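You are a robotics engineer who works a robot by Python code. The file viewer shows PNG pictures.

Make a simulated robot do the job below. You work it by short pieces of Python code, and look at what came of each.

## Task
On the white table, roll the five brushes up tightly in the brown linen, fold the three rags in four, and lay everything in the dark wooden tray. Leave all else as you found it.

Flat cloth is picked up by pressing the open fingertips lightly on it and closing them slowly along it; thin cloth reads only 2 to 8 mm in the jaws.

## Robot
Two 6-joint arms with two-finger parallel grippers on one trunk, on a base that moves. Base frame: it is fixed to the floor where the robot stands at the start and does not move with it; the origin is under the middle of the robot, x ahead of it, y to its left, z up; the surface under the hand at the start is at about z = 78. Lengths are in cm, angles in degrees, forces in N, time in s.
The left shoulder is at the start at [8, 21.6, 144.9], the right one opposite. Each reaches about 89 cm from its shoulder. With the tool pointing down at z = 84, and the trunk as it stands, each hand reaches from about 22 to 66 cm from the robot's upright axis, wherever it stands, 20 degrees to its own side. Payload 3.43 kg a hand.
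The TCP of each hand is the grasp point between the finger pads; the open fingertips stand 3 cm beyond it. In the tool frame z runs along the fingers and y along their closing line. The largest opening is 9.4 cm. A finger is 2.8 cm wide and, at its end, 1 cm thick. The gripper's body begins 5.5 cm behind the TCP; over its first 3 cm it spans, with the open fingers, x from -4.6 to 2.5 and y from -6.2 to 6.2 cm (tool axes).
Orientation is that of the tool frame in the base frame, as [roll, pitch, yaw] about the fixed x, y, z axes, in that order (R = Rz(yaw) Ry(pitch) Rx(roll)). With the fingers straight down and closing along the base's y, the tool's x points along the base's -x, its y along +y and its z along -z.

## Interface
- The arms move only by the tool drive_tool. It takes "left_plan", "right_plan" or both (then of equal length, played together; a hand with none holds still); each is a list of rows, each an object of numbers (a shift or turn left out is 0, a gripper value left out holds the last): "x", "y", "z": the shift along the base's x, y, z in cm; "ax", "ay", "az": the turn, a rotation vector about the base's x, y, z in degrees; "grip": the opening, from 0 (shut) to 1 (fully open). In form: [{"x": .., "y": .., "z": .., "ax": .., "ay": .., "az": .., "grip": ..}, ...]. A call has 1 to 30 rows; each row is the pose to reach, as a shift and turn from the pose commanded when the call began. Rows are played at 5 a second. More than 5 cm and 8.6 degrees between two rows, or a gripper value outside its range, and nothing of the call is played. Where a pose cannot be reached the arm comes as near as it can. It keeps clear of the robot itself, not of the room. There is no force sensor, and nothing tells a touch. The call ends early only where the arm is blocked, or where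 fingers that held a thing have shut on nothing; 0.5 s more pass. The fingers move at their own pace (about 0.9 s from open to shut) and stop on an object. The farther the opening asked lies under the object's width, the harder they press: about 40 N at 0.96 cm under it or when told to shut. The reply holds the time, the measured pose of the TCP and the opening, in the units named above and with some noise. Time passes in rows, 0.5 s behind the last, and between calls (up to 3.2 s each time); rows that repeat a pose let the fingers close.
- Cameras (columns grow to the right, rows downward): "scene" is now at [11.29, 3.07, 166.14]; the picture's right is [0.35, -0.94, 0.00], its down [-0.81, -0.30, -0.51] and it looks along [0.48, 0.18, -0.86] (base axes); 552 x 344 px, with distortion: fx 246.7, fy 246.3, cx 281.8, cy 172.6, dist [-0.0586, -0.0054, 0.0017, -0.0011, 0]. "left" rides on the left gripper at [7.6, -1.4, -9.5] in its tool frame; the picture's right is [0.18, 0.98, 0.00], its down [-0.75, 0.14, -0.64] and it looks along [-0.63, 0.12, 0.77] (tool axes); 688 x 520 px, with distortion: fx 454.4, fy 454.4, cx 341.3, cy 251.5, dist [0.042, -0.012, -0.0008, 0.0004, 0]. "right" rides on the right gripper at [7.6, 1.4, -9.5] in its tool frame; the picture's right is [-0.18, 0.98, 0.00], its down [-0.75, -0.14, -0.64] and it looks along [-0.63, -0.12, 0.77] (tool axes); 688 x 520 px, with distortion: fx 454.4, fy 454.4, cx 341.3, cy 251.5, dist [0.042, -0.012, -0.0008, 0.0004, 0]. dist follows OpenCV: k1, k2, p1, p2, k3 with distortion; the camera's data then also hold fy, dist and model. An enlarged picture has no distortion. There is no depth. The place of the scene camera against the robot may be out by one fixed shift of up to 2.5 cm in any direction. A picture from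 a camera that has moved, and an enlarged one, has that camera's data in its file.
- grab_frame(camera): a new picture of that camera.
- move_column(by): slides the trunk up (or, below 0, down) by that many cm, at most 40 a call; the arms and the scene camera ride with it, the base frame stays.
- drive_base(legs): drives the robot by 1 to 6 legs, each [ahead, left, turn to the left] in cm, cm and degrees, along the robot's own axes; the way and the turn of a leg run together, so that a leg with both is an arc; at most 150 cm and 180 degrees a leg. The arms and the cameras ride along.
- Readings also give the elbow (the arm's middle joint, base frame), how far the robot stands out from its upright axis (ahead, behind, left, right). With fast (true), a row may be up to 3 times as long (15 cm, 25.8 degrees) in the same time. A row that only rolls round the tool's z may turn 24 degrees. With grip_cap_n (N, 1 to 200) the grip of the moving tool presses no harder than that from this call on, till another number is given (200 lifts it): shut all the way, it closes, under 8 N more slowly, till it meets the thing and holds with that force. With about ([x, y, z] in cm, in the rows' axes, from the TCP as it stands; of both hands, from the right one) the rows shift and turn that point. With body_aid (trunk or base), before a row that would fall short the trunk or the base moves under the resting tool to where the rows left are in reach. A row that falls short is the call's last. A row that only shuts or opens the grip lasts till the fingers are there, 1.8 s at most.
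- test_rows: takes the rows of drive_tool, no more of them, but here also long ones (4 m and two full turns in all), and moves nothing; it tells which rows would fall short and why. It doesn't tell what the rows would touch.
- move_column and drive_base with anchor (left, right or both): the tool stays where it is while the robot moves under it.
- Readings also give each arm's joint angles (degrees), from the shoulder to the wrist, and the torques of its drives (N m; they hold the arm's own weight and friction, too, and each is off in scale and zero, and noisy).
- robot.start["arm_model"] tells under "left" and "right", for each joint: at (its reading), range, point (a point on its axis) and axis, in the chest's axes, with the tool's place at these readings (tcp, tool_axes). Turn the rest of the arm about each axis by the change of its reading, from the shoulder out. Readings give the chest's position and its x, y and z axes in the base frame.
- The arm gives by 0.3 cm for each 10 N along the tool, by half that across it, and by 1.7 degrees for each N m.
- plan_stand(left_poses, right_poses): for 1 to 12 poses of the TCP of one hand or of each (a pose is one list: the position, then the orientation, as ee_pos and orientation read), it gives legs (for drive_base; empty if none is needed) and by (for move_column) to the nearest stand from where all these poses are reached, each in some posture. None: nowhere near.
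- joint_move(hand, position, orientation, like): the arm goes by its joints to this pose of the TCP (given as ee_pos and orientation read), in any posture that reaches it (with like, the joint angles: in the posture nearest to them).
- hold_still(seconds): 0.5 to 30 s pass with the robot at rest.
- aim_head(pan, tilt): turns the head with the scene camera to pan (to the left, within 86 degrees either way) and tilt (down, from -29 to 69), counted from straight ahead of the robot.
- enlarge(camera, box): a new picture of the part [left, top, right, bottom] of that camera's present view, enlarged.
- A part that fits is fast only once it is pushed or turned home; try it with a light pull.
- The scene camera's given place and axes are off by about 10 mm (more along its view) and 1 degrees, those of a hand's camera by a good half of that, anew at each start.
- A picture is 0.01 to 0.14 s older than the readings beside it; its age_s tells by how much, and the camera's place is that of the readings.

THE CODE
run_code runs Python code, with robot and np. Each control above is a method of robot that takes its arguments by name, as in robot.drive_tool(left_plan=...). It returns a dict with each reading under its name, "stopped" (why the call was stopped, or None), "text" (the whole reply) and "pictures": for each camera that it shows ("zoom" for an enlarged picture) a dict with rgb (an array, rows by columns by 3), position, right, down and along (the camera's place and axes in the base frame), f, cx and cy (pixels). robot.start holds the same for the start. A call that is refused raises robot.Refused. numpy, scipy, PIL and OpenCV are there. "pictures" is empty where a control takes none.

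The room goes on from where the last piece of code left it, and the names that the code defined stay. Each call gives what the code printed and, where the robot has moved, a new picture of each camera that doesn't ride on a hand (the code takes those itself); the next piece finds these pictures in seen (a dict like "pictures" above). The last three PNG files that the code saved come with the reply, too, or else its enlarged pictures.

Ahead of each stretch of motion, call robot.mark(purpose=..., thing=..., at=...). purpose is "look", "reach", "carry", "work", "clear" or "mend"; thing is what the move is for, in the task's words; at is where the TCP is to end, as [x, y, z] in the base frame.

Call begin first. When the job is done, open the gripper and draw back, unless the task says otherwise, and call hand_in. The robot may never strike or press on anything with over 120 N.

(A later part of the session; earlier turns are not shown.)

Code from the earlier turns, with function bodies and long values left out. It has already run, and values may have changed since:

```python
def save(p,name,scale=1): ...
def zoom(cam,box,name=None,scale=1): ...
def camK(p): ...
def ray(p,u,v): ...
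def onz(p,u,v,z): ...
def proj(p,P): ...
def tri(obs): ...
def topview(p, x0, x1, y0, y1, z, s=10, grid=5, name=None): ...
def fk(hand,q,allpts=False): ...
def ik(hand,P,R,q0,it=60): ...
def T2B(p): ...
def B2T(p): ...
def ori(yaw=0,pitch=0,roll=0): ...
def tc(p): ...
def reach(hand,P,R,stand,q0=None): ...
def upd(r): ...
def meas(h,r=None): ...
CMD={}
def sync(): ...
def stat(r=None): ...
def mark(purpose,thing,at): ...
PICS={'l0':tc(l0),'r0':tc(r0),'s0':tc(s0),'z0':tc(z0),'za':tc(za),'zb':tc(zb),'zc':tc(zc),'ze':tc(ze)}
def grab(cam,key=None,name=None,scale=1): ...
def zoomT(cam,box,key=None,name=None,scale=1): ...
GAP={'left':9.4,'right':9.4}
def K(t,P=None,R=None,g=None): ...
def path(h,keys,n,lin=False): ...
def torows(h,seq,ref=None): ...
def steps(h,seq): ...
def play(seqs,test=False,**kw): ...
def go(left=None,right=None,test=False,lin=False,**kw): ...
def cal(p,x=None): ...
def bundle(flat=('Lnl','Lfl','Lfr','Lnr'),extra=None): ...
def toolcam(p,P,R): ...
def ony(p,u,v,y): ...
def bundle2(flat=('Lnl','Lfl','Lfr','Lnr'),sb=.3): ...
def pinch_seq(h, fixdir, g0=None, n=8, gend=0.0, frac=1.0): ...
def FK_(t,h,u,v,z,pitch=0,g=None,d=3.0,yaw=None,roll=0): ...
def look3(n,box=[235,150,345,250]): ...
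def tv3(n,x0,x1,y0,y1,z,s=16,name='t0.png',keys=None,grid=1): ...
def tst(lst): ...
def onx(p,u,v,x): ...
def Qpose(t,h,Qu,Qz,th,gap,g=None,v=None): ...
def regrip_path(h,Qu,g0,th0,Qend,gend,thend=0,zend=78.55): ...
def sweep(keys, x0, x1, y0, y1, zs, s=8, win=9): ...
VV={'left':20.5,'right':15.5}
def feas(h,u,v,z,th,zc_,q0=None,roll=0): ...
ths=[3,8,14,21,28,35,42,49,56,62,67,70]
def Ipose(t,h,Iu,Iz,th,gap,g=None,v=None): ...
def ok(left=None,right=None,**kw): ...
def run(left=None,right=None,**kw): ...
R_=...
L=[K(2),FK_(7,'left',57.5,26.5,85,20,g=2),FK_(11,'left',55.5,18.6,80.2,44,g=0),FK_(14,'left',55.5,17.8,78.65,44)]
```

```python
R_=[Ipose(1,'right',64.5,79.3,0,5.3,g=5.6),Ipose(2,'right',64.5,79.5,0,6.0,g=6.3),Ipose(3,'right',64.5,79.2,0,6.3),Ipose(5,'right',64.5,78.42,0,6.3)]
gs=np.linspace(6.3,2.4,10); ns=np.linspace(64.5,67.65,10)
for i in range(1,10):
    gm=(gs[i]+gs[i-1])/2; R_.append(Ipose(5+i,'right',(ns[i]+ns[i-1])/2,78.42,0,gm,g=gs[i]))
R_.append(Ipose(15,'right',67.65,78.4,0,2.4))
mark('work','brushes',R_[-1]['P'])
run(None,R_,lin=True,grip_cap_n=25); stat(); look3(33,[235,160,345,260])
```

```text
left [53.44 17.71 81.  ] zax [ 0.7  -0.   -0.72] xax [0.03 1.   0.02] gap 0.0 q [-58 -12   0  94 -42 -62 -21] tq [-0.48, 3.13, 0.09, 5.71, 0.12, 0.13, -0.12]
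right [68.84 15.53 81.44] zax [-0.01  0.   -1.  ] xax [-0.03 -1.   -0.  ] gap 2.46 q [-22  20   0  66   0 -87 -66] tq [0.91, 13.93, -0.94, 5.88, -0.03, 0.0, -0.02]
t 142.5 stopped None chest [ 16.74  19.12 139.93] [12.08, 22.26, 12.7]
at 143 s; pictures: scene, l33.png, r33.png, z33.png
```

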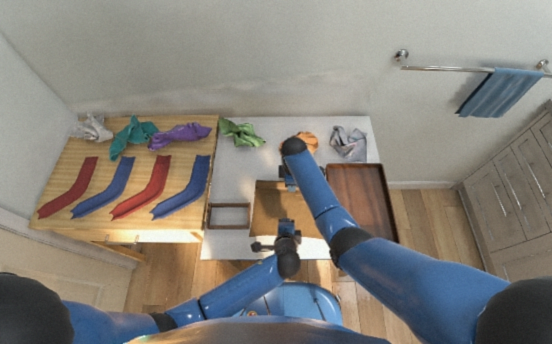

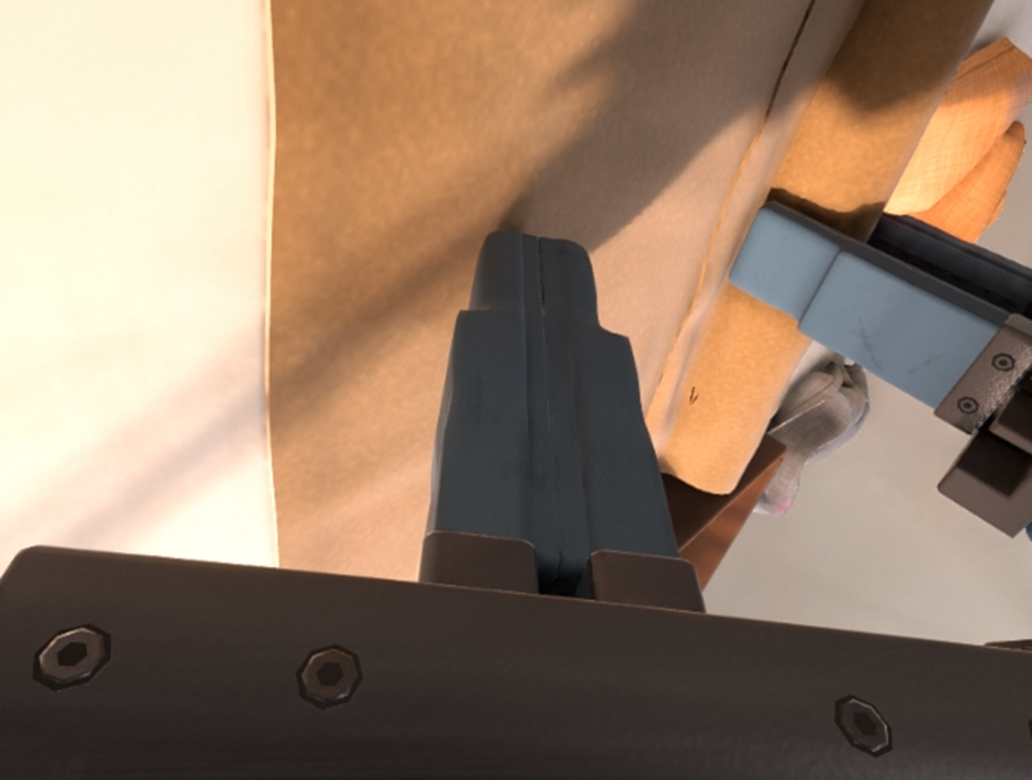

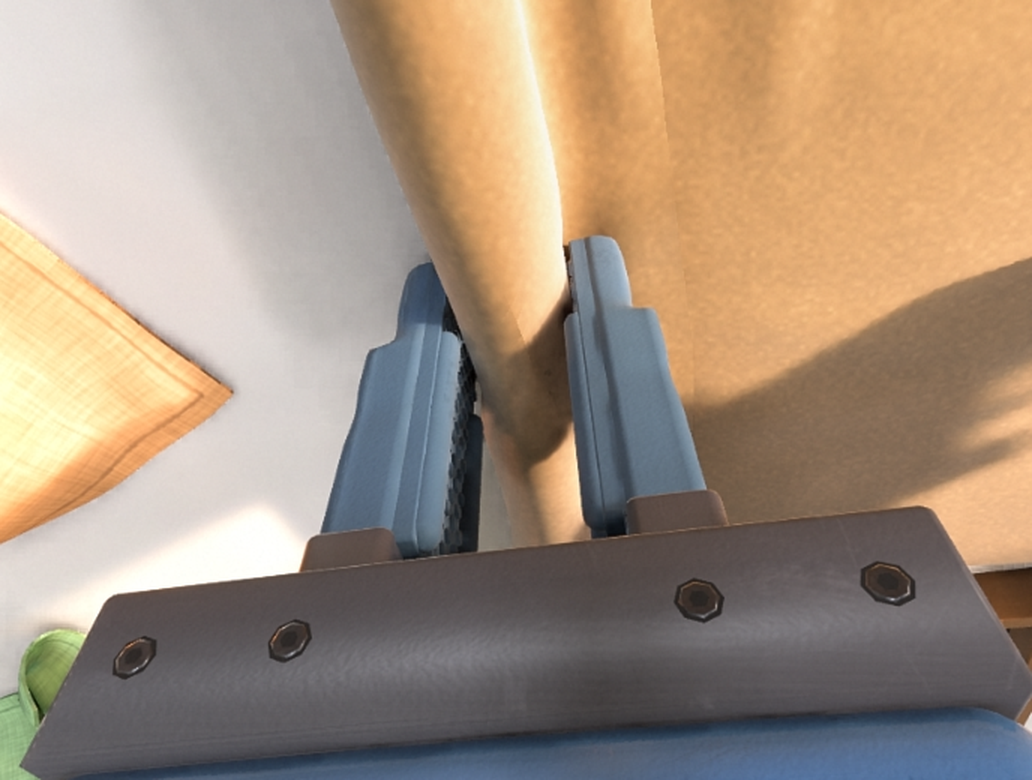

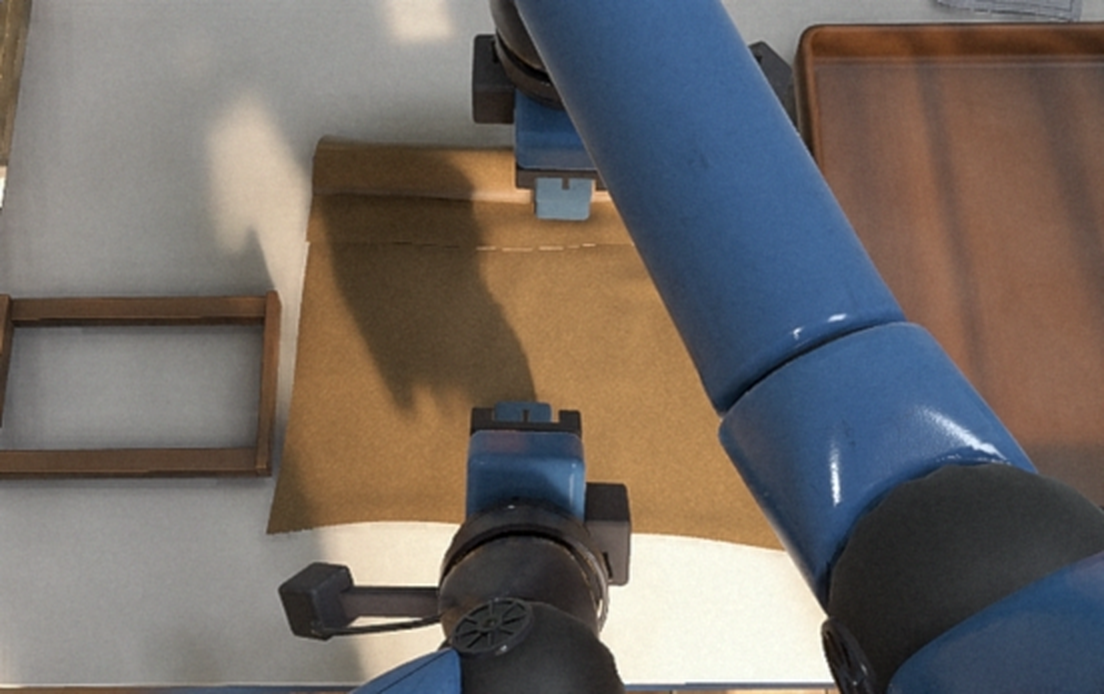

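```python
mark('clear','brown linen',(69.5,15.5,81.2))
R_=[Ipose(1,'right',67.65,78.22,0,2.4),Ipose(2,'right',67.65,78.2,0,2.65,g=2.8),Ipose(3,'right',67.65,78.2,0,3.0,g=3.15),Ipose(4,'right',67.65,78.2,0,3.35,g=3.5),Ipose(5,'right',67.65,78.2,0,3.7,g=3.85),Ipose(6,'right',67.62,78.2,0,4.1,g=4.3),Ipose(7,'right',67.6,78.2,0,4.3)]
run(None,R_,lin=True); stat(); look3(34,[235,160,345,260])
```

```text
left [53.45 17.72 81.  ] zax [ 0.7  -0.   -0.72] xax [0.03 1.   0.02] gap 0.0 q [-58 -12   0  94 -42 -62 -21] tq [-0.55, 3.47, 0.15, 5.85, 0.06, 0.12, -0.09]
right [69.77 15.56 81.23] zax [-0. -0. -1.] xax [-0.03 -1.    0.  ] gap 4.29 q [-22  22   0  64   0 -86 -66] tq [0.81, 14.48, -0.82, 5.76, -0.01, 0.04, -0.01]
t 144.4 stopped None chest [ 16.75  19.12 139.93] [12.09, 22.26, 12.7]
at 144 s; pictures: scene, l34.png, r34.png, z34.png
```

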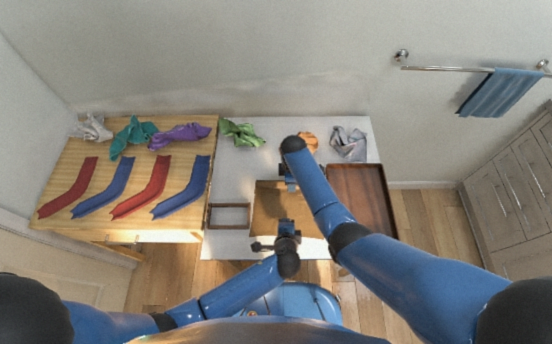

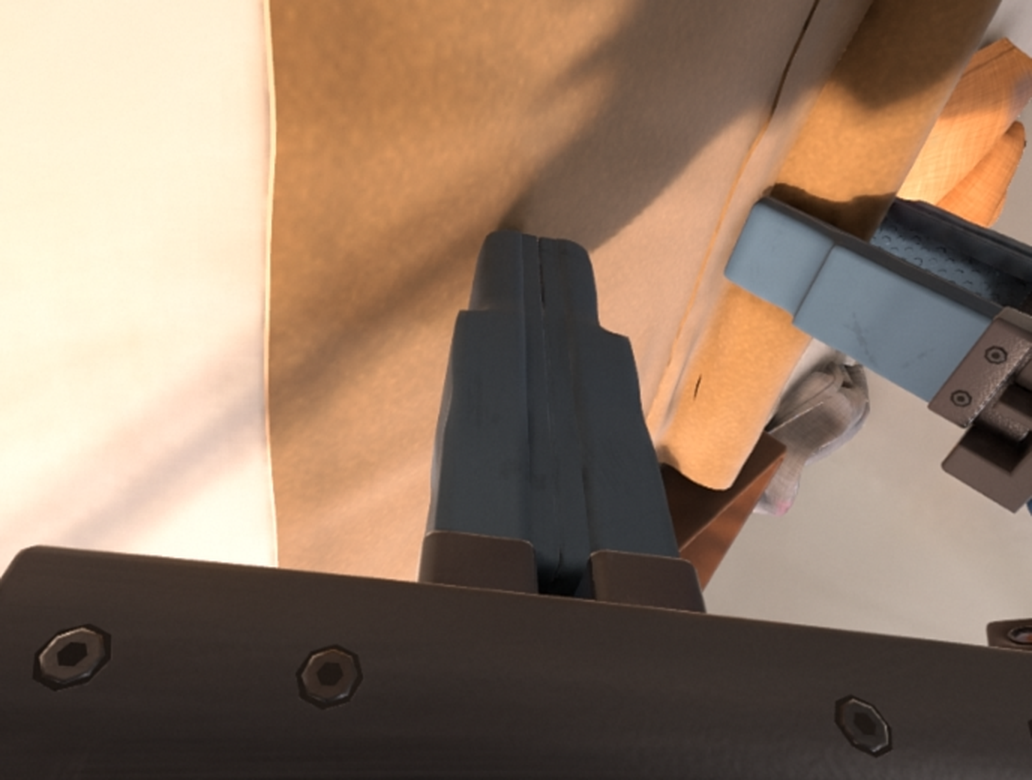

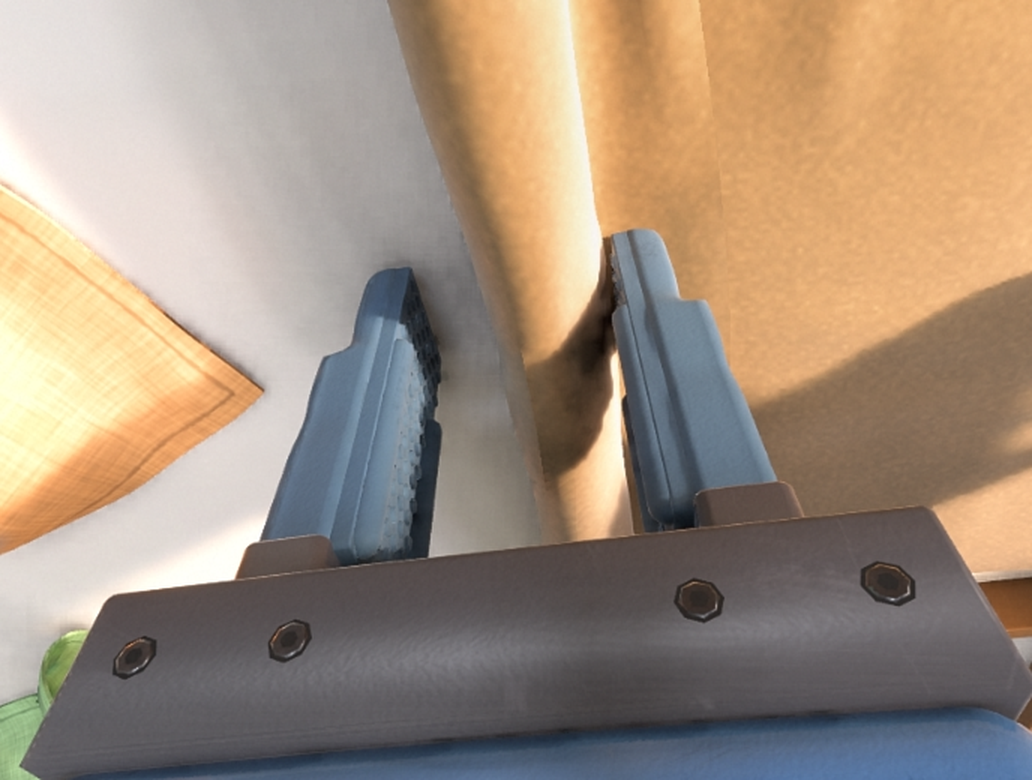

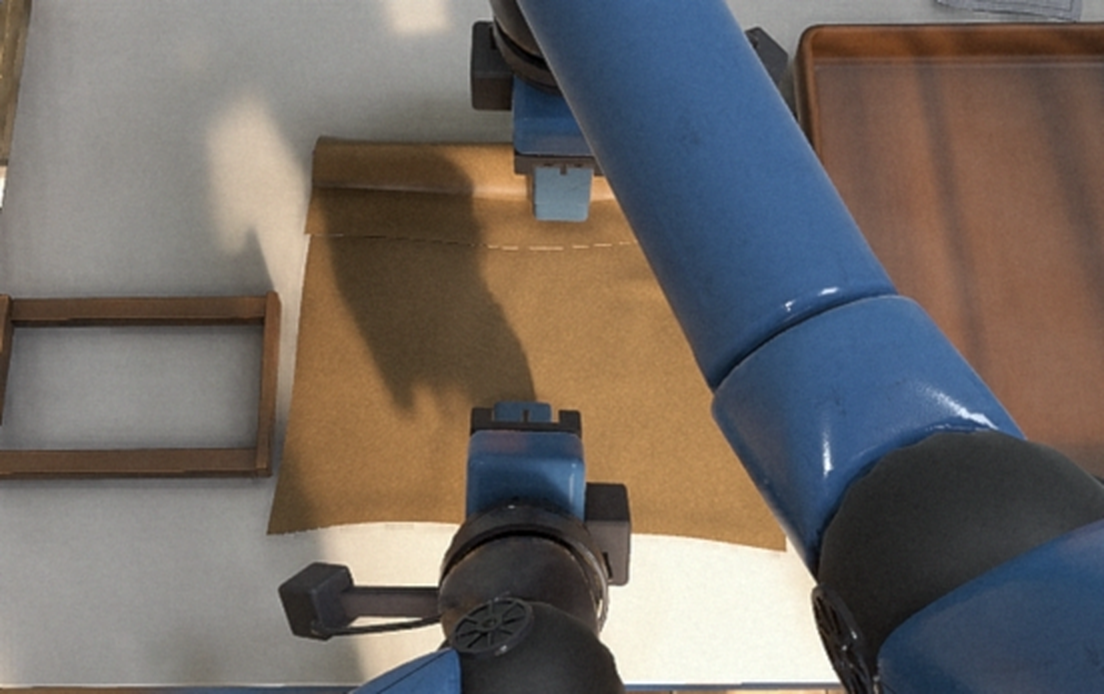

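```python
R_=[Ipose(1,'right',67.6,78.4,0,4.3),Ipose(5,'right',66.6,78.42,0,4.3)]
run(None,R_,lin=True); stat(); look3(35,[235,160,345,260])
```

```text
left [53.45 17.72 81.  ] zax [ 0.7  -0.   -0.72] xax [0.03 1.   0.02] gap 0.0 q [-58 -12   0  94 -42 -62 -21] tq [-0.27, 3.64, 0.14, 5.82, 0.0, 0.05, -0.05]
right [68.79 15.58 81.4 ] zax [-0. -0. -1.] xax [-0.03 -1.    0.  ] gap 4.29 q [-22  20   0  67   0 -87 -66] tq [0.23, 13.41, -0.81, 6.26, -0.02, -0.1, 0.06]
t 145.6 stopped None chest [ 16.74  19.12 139.93] [12.09, 22.26, 12.7]
at 146 s; pictures: scene, l35.png, r35.png, z35.png
```

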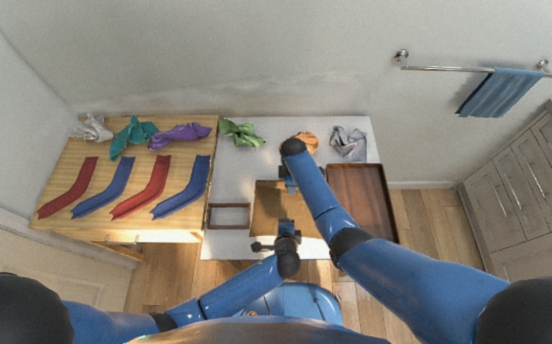

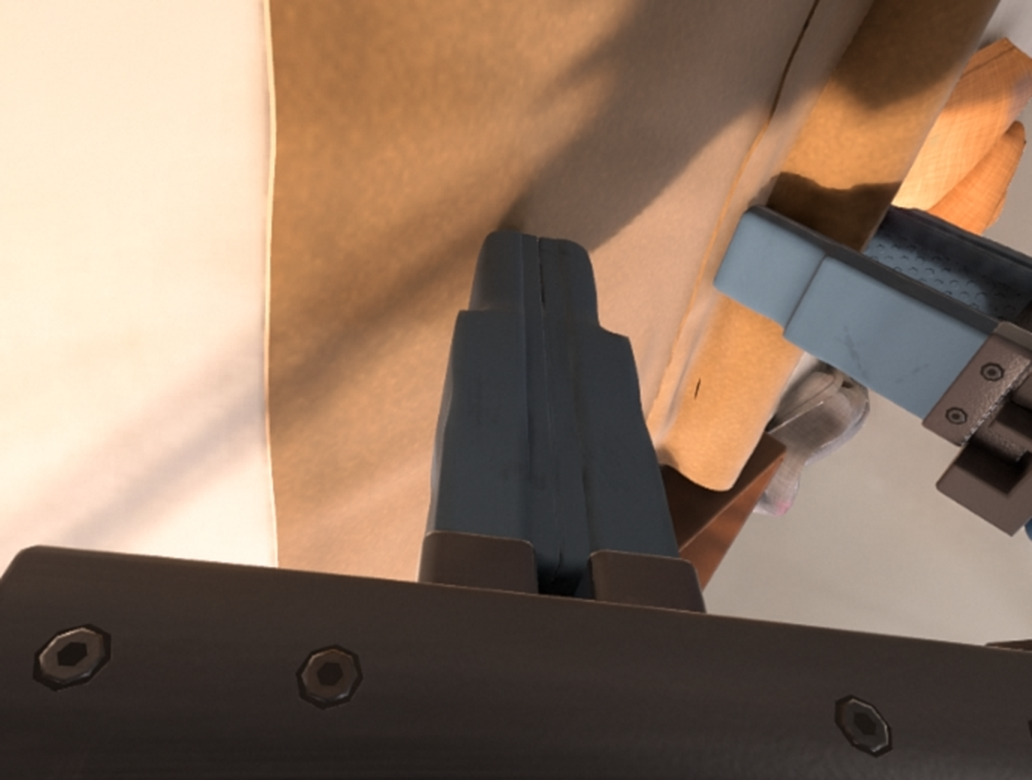

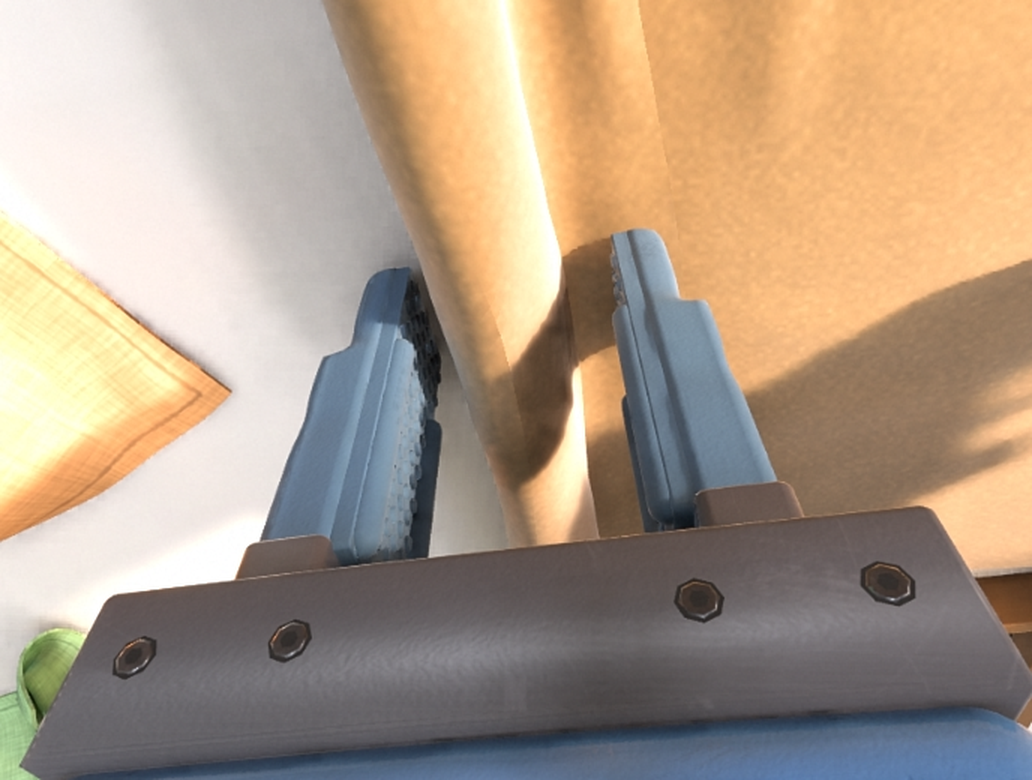

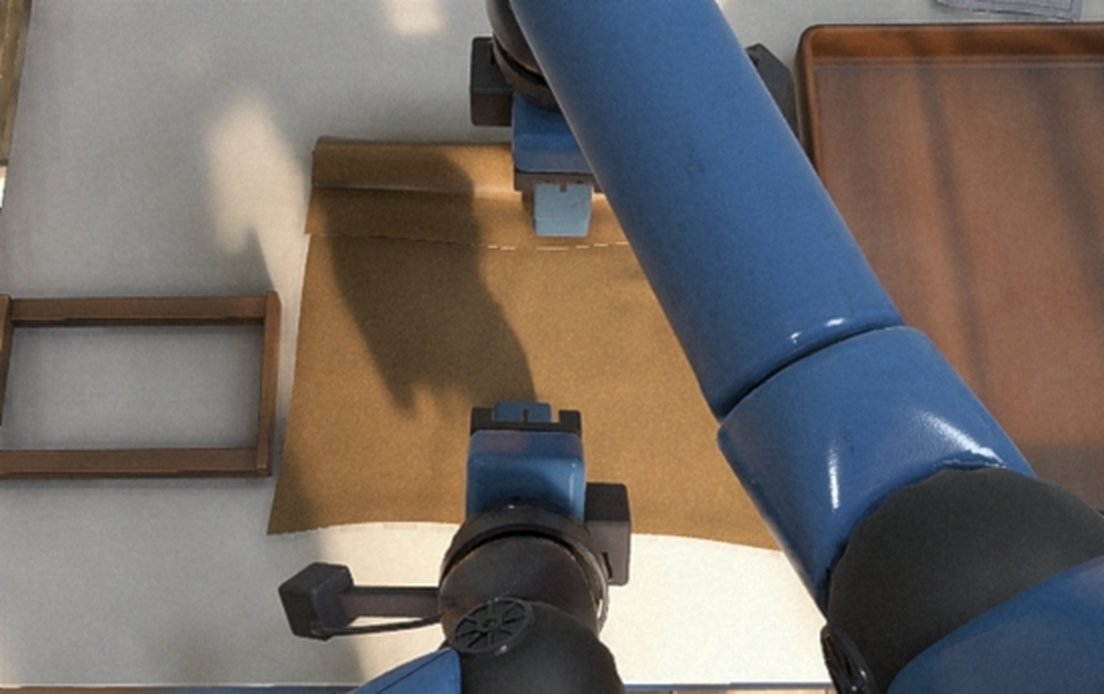

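```python
YAW={'left':-92.5,'right':87.5}
mark('reach','brown linen',(52.8,25,83))
R_=[FK_(1,'right',69.0,15.5,78.9,0),FK_(4,'right',69.0,15.3,82.8,0),FK_(6,'right',66,13.5,84,0,g=3.4),FK_(10,'right',56,10.8,83,0),FK_(13,'right',51.9,10.6,80,0)]
L=[FK_(2,'left',55.3,18.5,80.3,38,g=1),FK_(7,'left',53.3,24.7,81.5,2,g=3.4),FK_(13,'left',52.8,25,80,0)]
run(L,R_); stat(); look3(36,[235,160,345,260]); tv3(36,46,72,1,33,78.15,s=16)
```

```text
left [52.85 24.93 82.99] zax [-0. -0. -1.] xax [ 0.05  1.   -0.  ] gap 3.4 q [-29  -5   0 102   0 -97 -63] tq [-0.22, 6.84, 0.23, 8.42, 0.06, -0.02, 0.0]
right [51.96 10.63 83.03] zax [-0.  0. -1.] xax [-0.04 -1.   -0.  ] gap 3.4 q [-26  -9   0 105   0 -97 -62] tq [0.87, 5.1, -0.93, 5.99, 0.1, -0.1, -0.02]
t 148.5 stopped None chest [ 16.79  19.11 139.93] [12.09, 22.26, 12.7]
at 149 s; pictures: scene, r36.png, z36.png, t0.png
```

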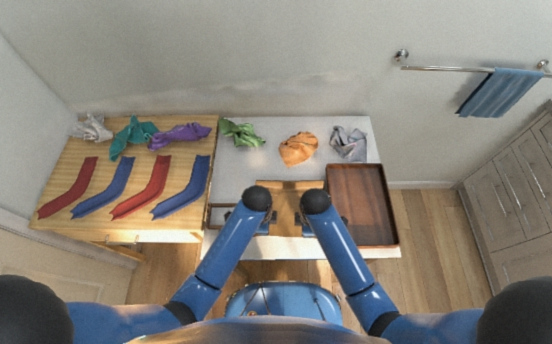

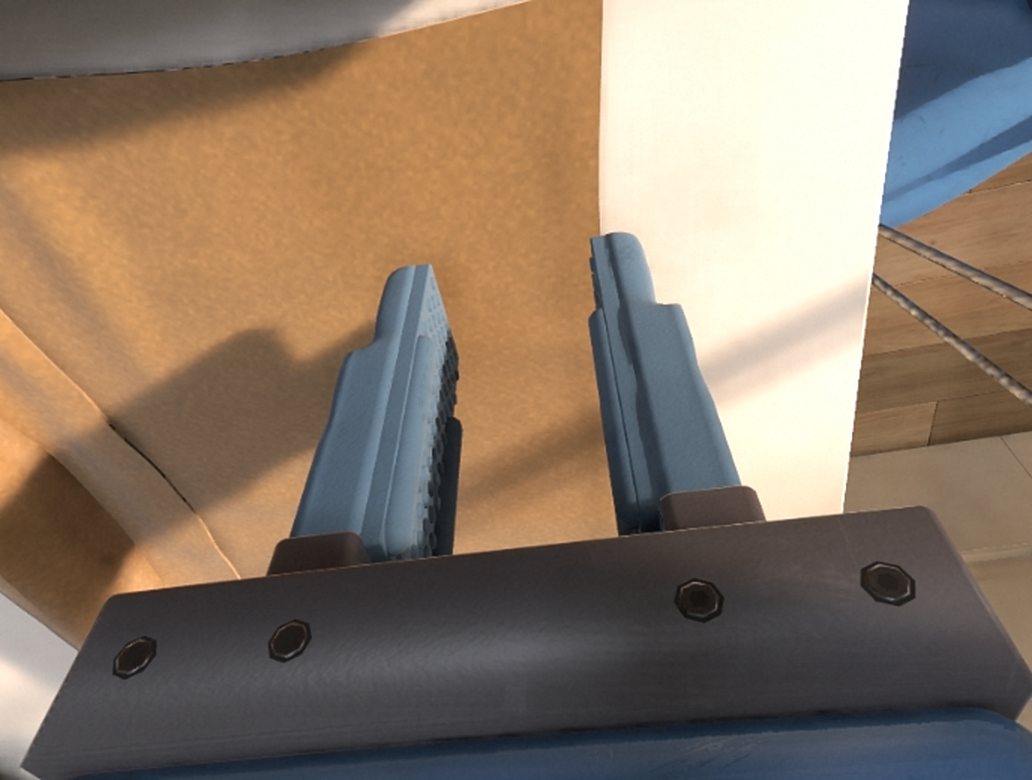

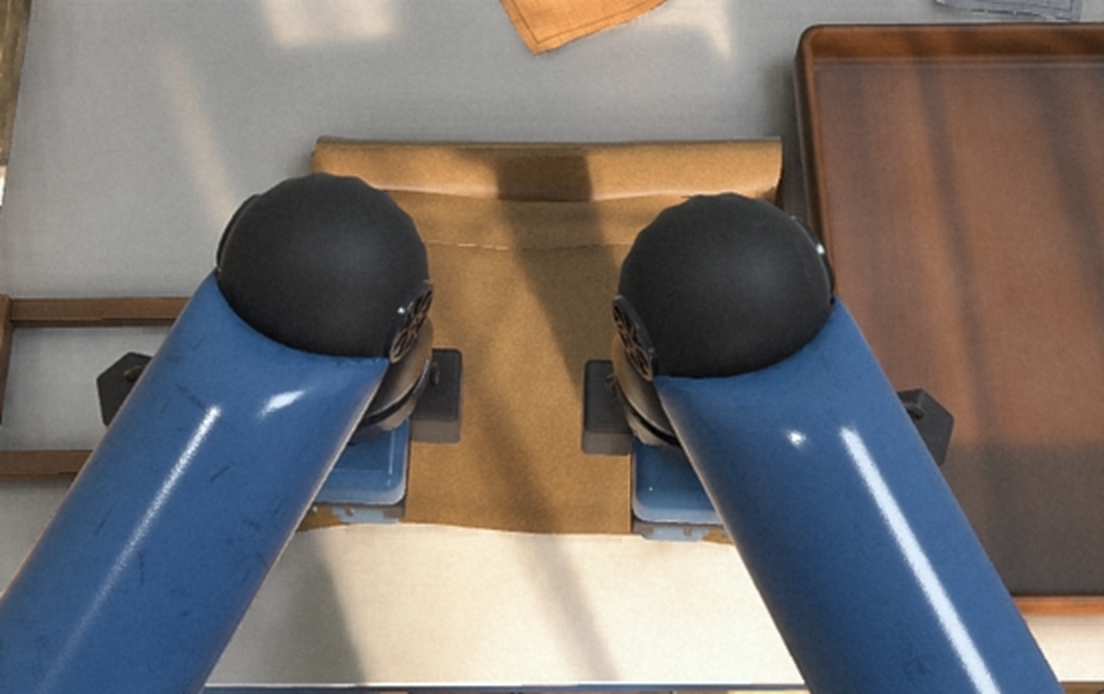

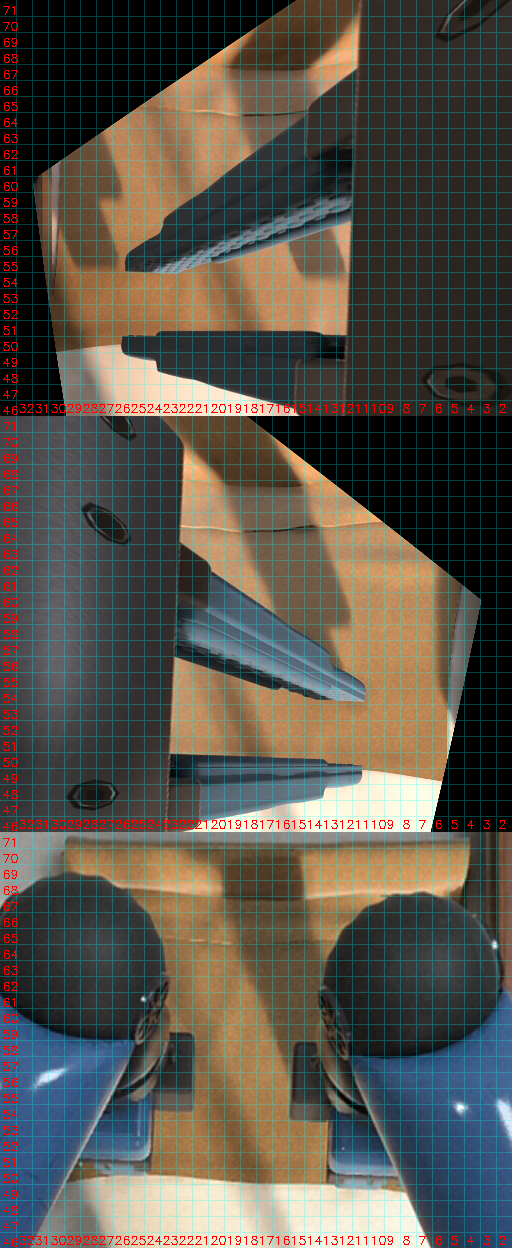

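```python
mark('reach','brown linen',(51.2,25,81))
run([FK_(2,'left',52.7,25,78.6),FK_(3,'left',52.7,25,78.03)],[FK_(2,'right',52.15,10.6,78.6),FK_(3,'right',52.15,10.6,78.03)]); stat()
play({h:pinch_seq(h,(-1,0,0),n=9) for h in ['left','right']},grip_cap_n=200); stat()
look3(37,[235,160,345,260])
```

```text
left [52.79 24.97 81.17] zax [-0. -0. -1.] xax [ 0.05  1.   -0.  ] gap 3.4 q [-29  -5   0  99   0 -93 -64] tq [-0.71, 6.19, 0.22, 6.33, 0.07, 0.21, 0.04]
right [52.18 10.61 81.13] zax [-0.  0. -1.] xax [-0.04 -1.   -0.  ] gap 3.4 q [-25  -8   0 101   0 -93 -62] tq [0.83, 4.52, -0.82, 4.74, 0.01, 0.18, -0.01]
t 149.4 stopped None chest [ 16.74  19.1  139.95] [12.09, 22.26, 12.7]
left [51.29 24.94 81.17] zax [ 0. -0. -1.] xax [ 0.04  1.   -0.  ] gap 0.24 q [-31  -8   0 101   0 -93 -62] tq [-0.35, 3.37, 0.14, 6.17, 0.07, -0.32, -0.01]
right [50.73 10.61 81.15] zax [-0.  0. -1.] xax [-0.04 -1.   -0.  ] gap 0.24 q [-26 -10   0 103   0 -93 -61] tq [-0.11, 2.59, -0.81, 5.28, 0.06, -0.3, 0.07]
t 152.5 stopped None chest [ 16.75  19.09 139.93] [12.09, 22.26, 12.7]
at 153 s; pictures: scene, l37.png, r37.png, z37.png
```

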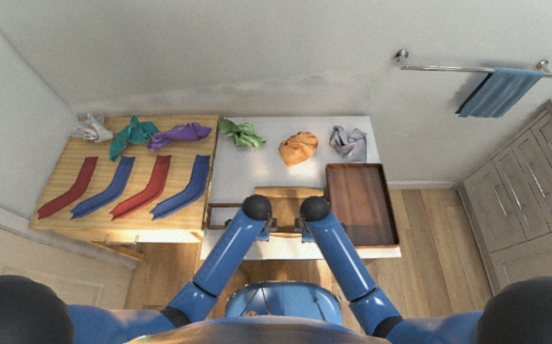

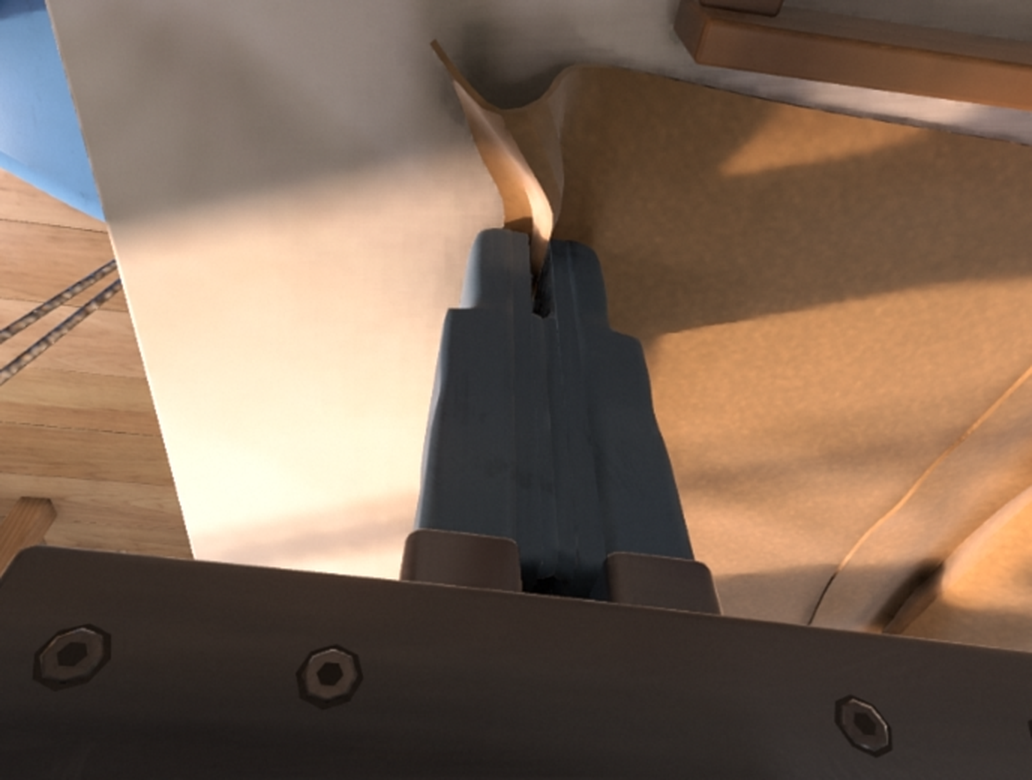

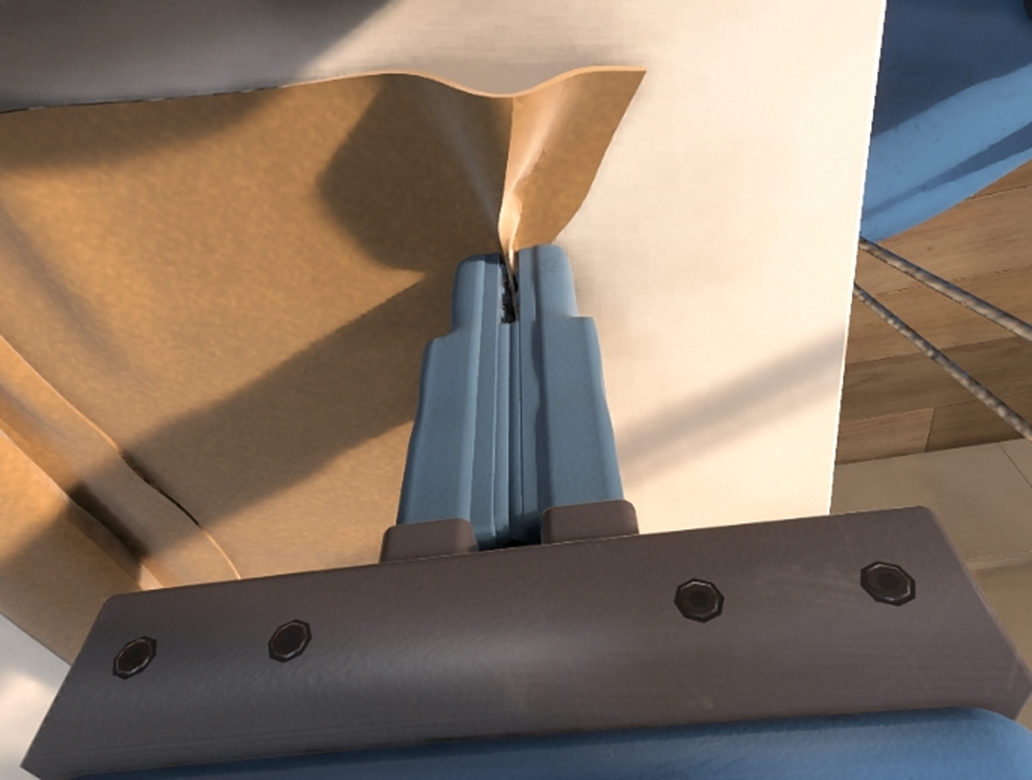

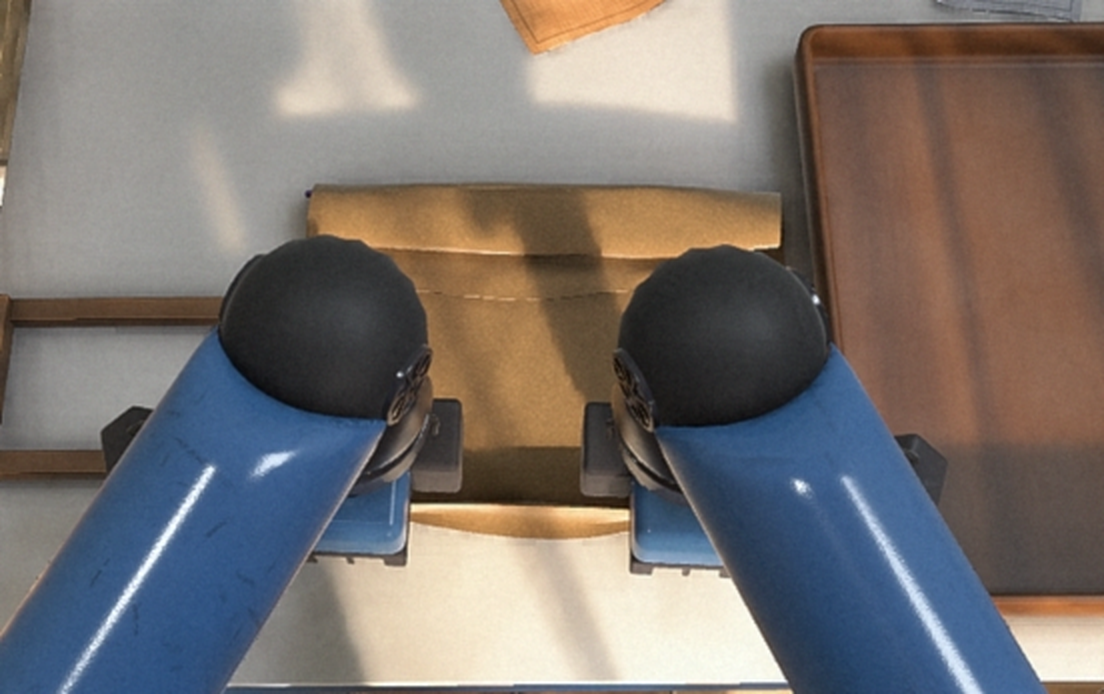

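```python
VV={'left':24.6,'right':10.2}
wp=[(2,52.0,80.5,3),(5,54.8,85.0,10),(8,60,88.2,15),(11,66,88.4,12),(14,71.3,86.0,4),(17,74.6,82.6,-3),(20,75.9,80.4,-6)]
pl={}
for h in VV:
    e={'left':0,'right':.5}[h]; v0=CMD[h][0][1]
    pl[h]=[FK_(t,h,u+e*(2*t/20-1),v0+(VV[h]-v0)*min(1,t/8),z,p,yaw={'left':-92.5,'right':87.5}[h]+2.5*min(1,t/10)) for t,u,z,p in wp]
YAW={'left':-90,'right':90}
mark('work','brown linen',pl['left'][-1]['P'])
run(pl['left'],pl['right']); stat(); look3(38)
```

```text
left [76.32 24.55 83.36] zax [-0.1   0.   -0.99] xax [0. 1. 0.] gap 0.24 q [-17  39   0  38   2 -83 -74] tq [-0.35, 17.51, 0.28, 7.94, 0.01, -0.24, 0.06]
right [76.79 10.26 83.39] zax [-0.11 -0.   -0.99] xax [ 0. -1.  0.] gap 0.24 q [-13  38   0  41   1 -85 -77] tq [0.37, 17.49, -0.79, 5.9, -0.03, -0.26, 0.05]
t 157.4 stopped None chest [ 16.81  19.1  139.93] [12.09, 22.26, 12.7]
at 158 s; pictures: scene, l38.png, r38.png, z38.png
```

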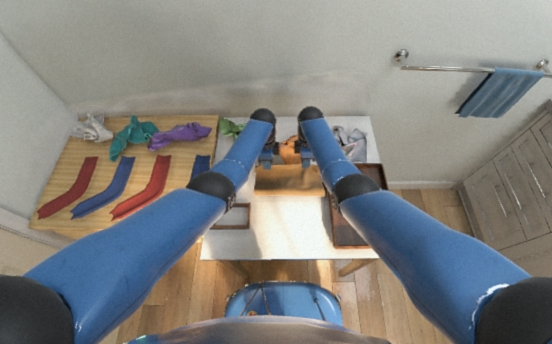

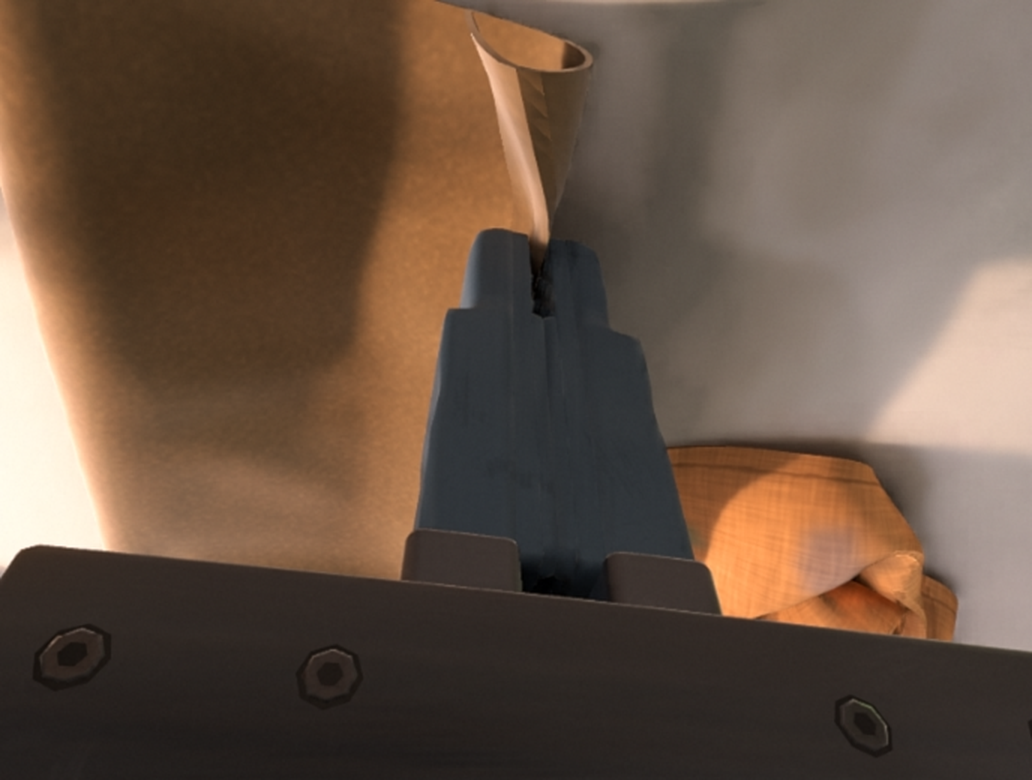

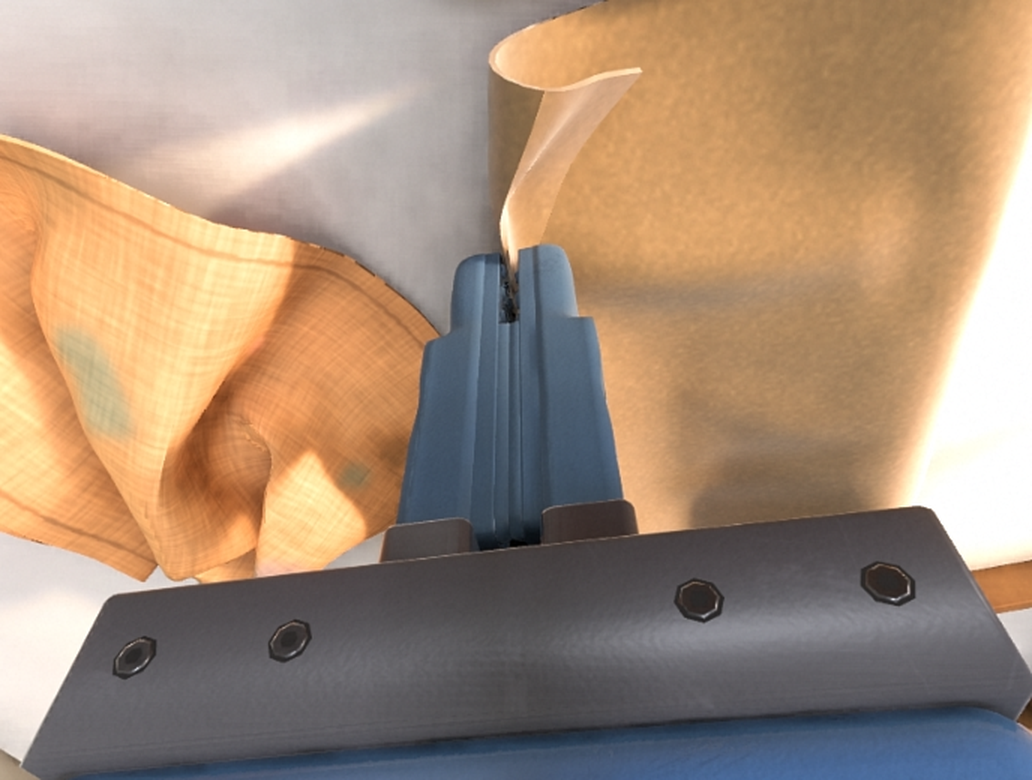

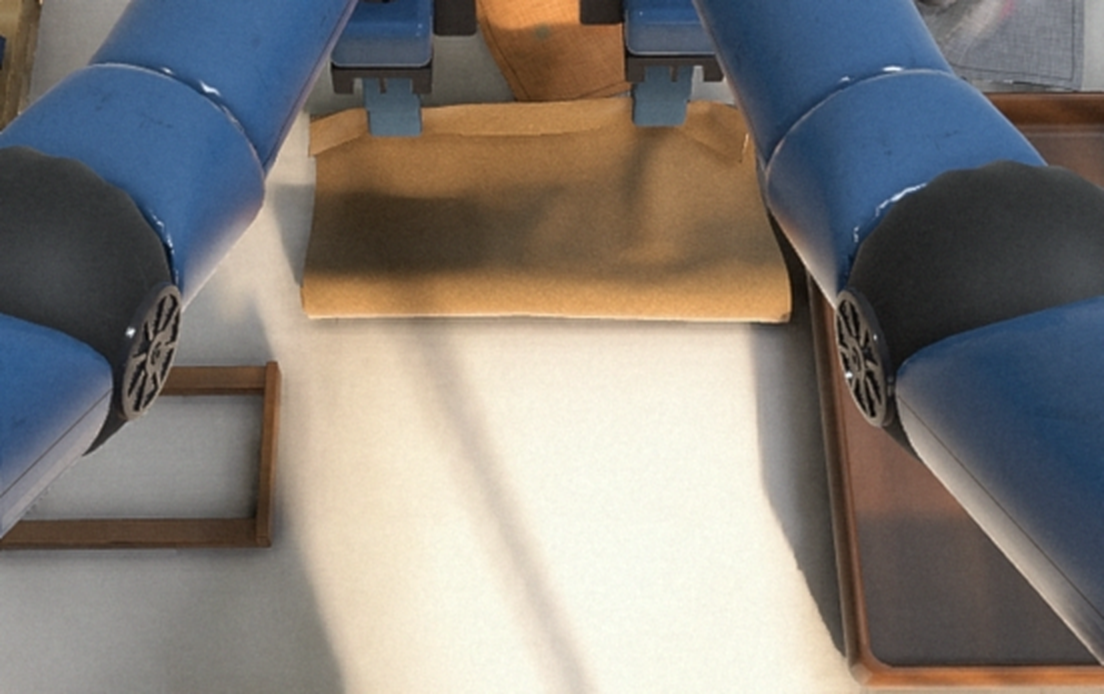

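```python
mark('clear','brown linen',(72,24.6,87))
L=[FK_(2,'left',76.5,24.6,80.2,-4),FK_(4,'left',77.6,24.6,80.4,0,g=2.2),FK_(6,'left',78.8,24.6,81.5,4),FK_(8,'left',78,25.2,84.5,6),FK_(14,'left',68,30,86,0,g=5.5)]
R_=[FK_(2,'right',77.0,10.2,80.2,-4),FK_(4,'right',78.1,10.0,80.6,0,g=2.2),FK_(6,'right',79.0,9.6,82,4),FK_(8,'right',78,10,84.8,6),FK_(14,'right',66.5,15.8,83,0,g=6)]
run(L,R_); stat(); look3(39); tv3(39,58,82,1,33,79,s=16)
```

```text
left [68.02 29.99 88.93] zax [-0. -0. -1.] xax [ 0.  1. -0.] gap 5.48 q [ -14   15    0   88    0 -103  -76] tq [-0.78, 12.42, 0.14, 7.97, 0.08, -0.14, 0.02]
right [66.52 15.85 85.98] zax [ 0. -0. -1.] xax [ 0. -1.  0.] gap 6.02 q [-24  16   0  81   0 -97 -66] tq [0.84, 13.05, -0.87, 5.91, 0.08, -0.07, -0.03]
t 160.9 stopped None chest [ 16.81  19.12 139.93] [12.09, 22.26, 12.7]
at 161 s; pictures: scene, r39.png, z39.png, t0.png
```

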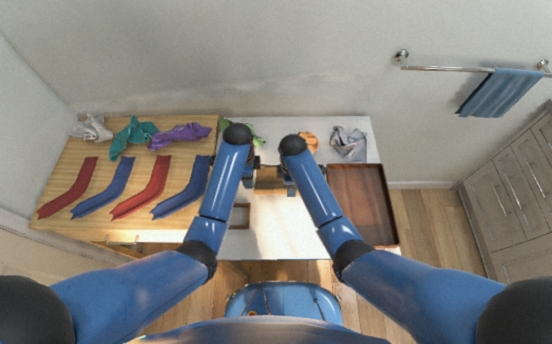

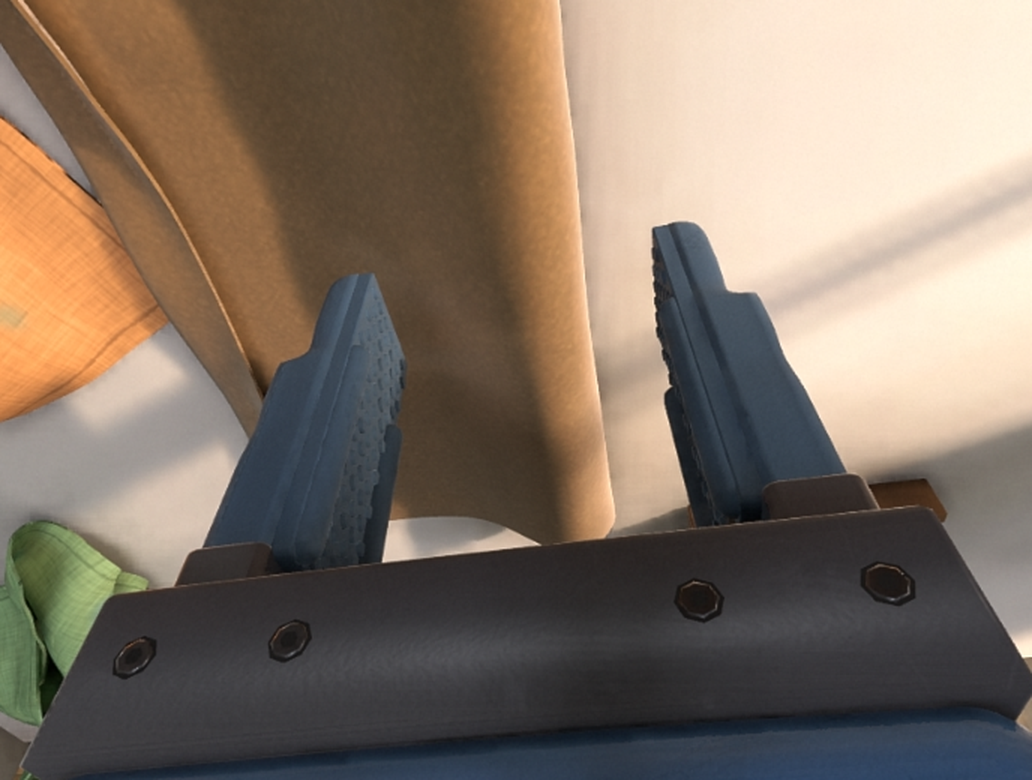

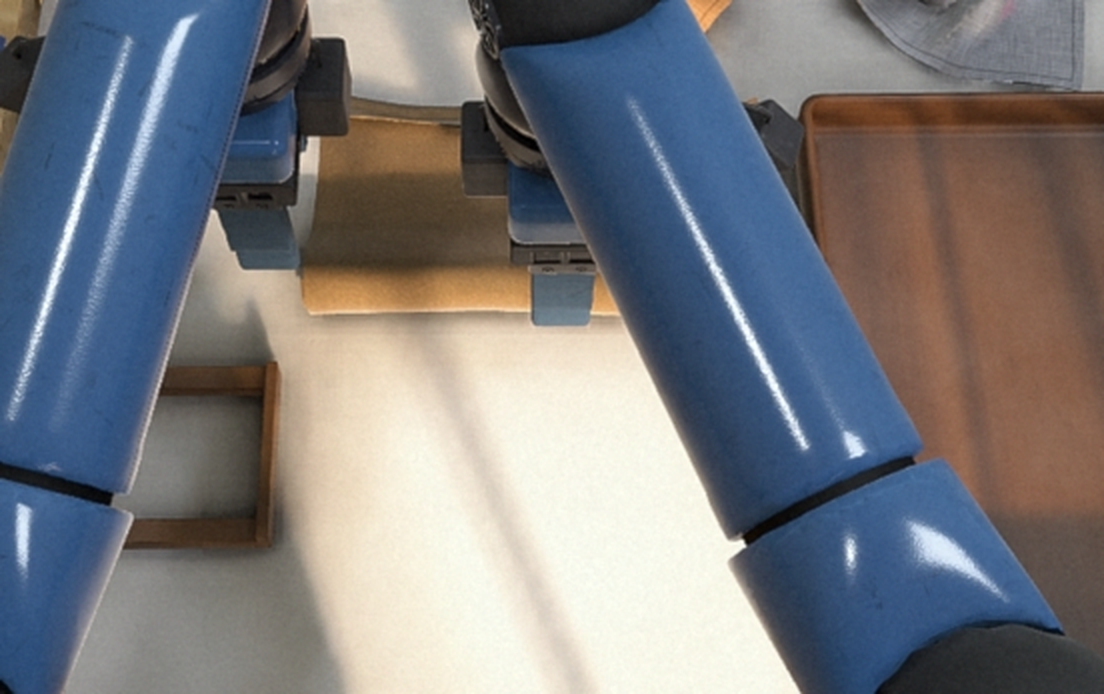

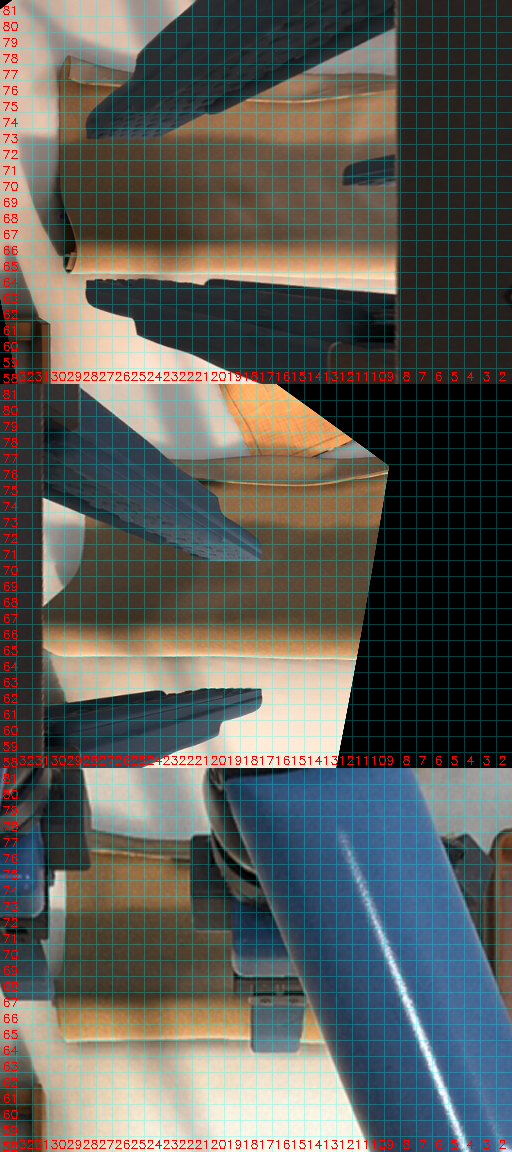

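```python
save(PICS['l39'],'l39.png',1.5); zoomT('left',[210,110,410,260],'lA','lA.png',1.5);
```

```text
at 161 s; pictures: l39.png, lA.png
```

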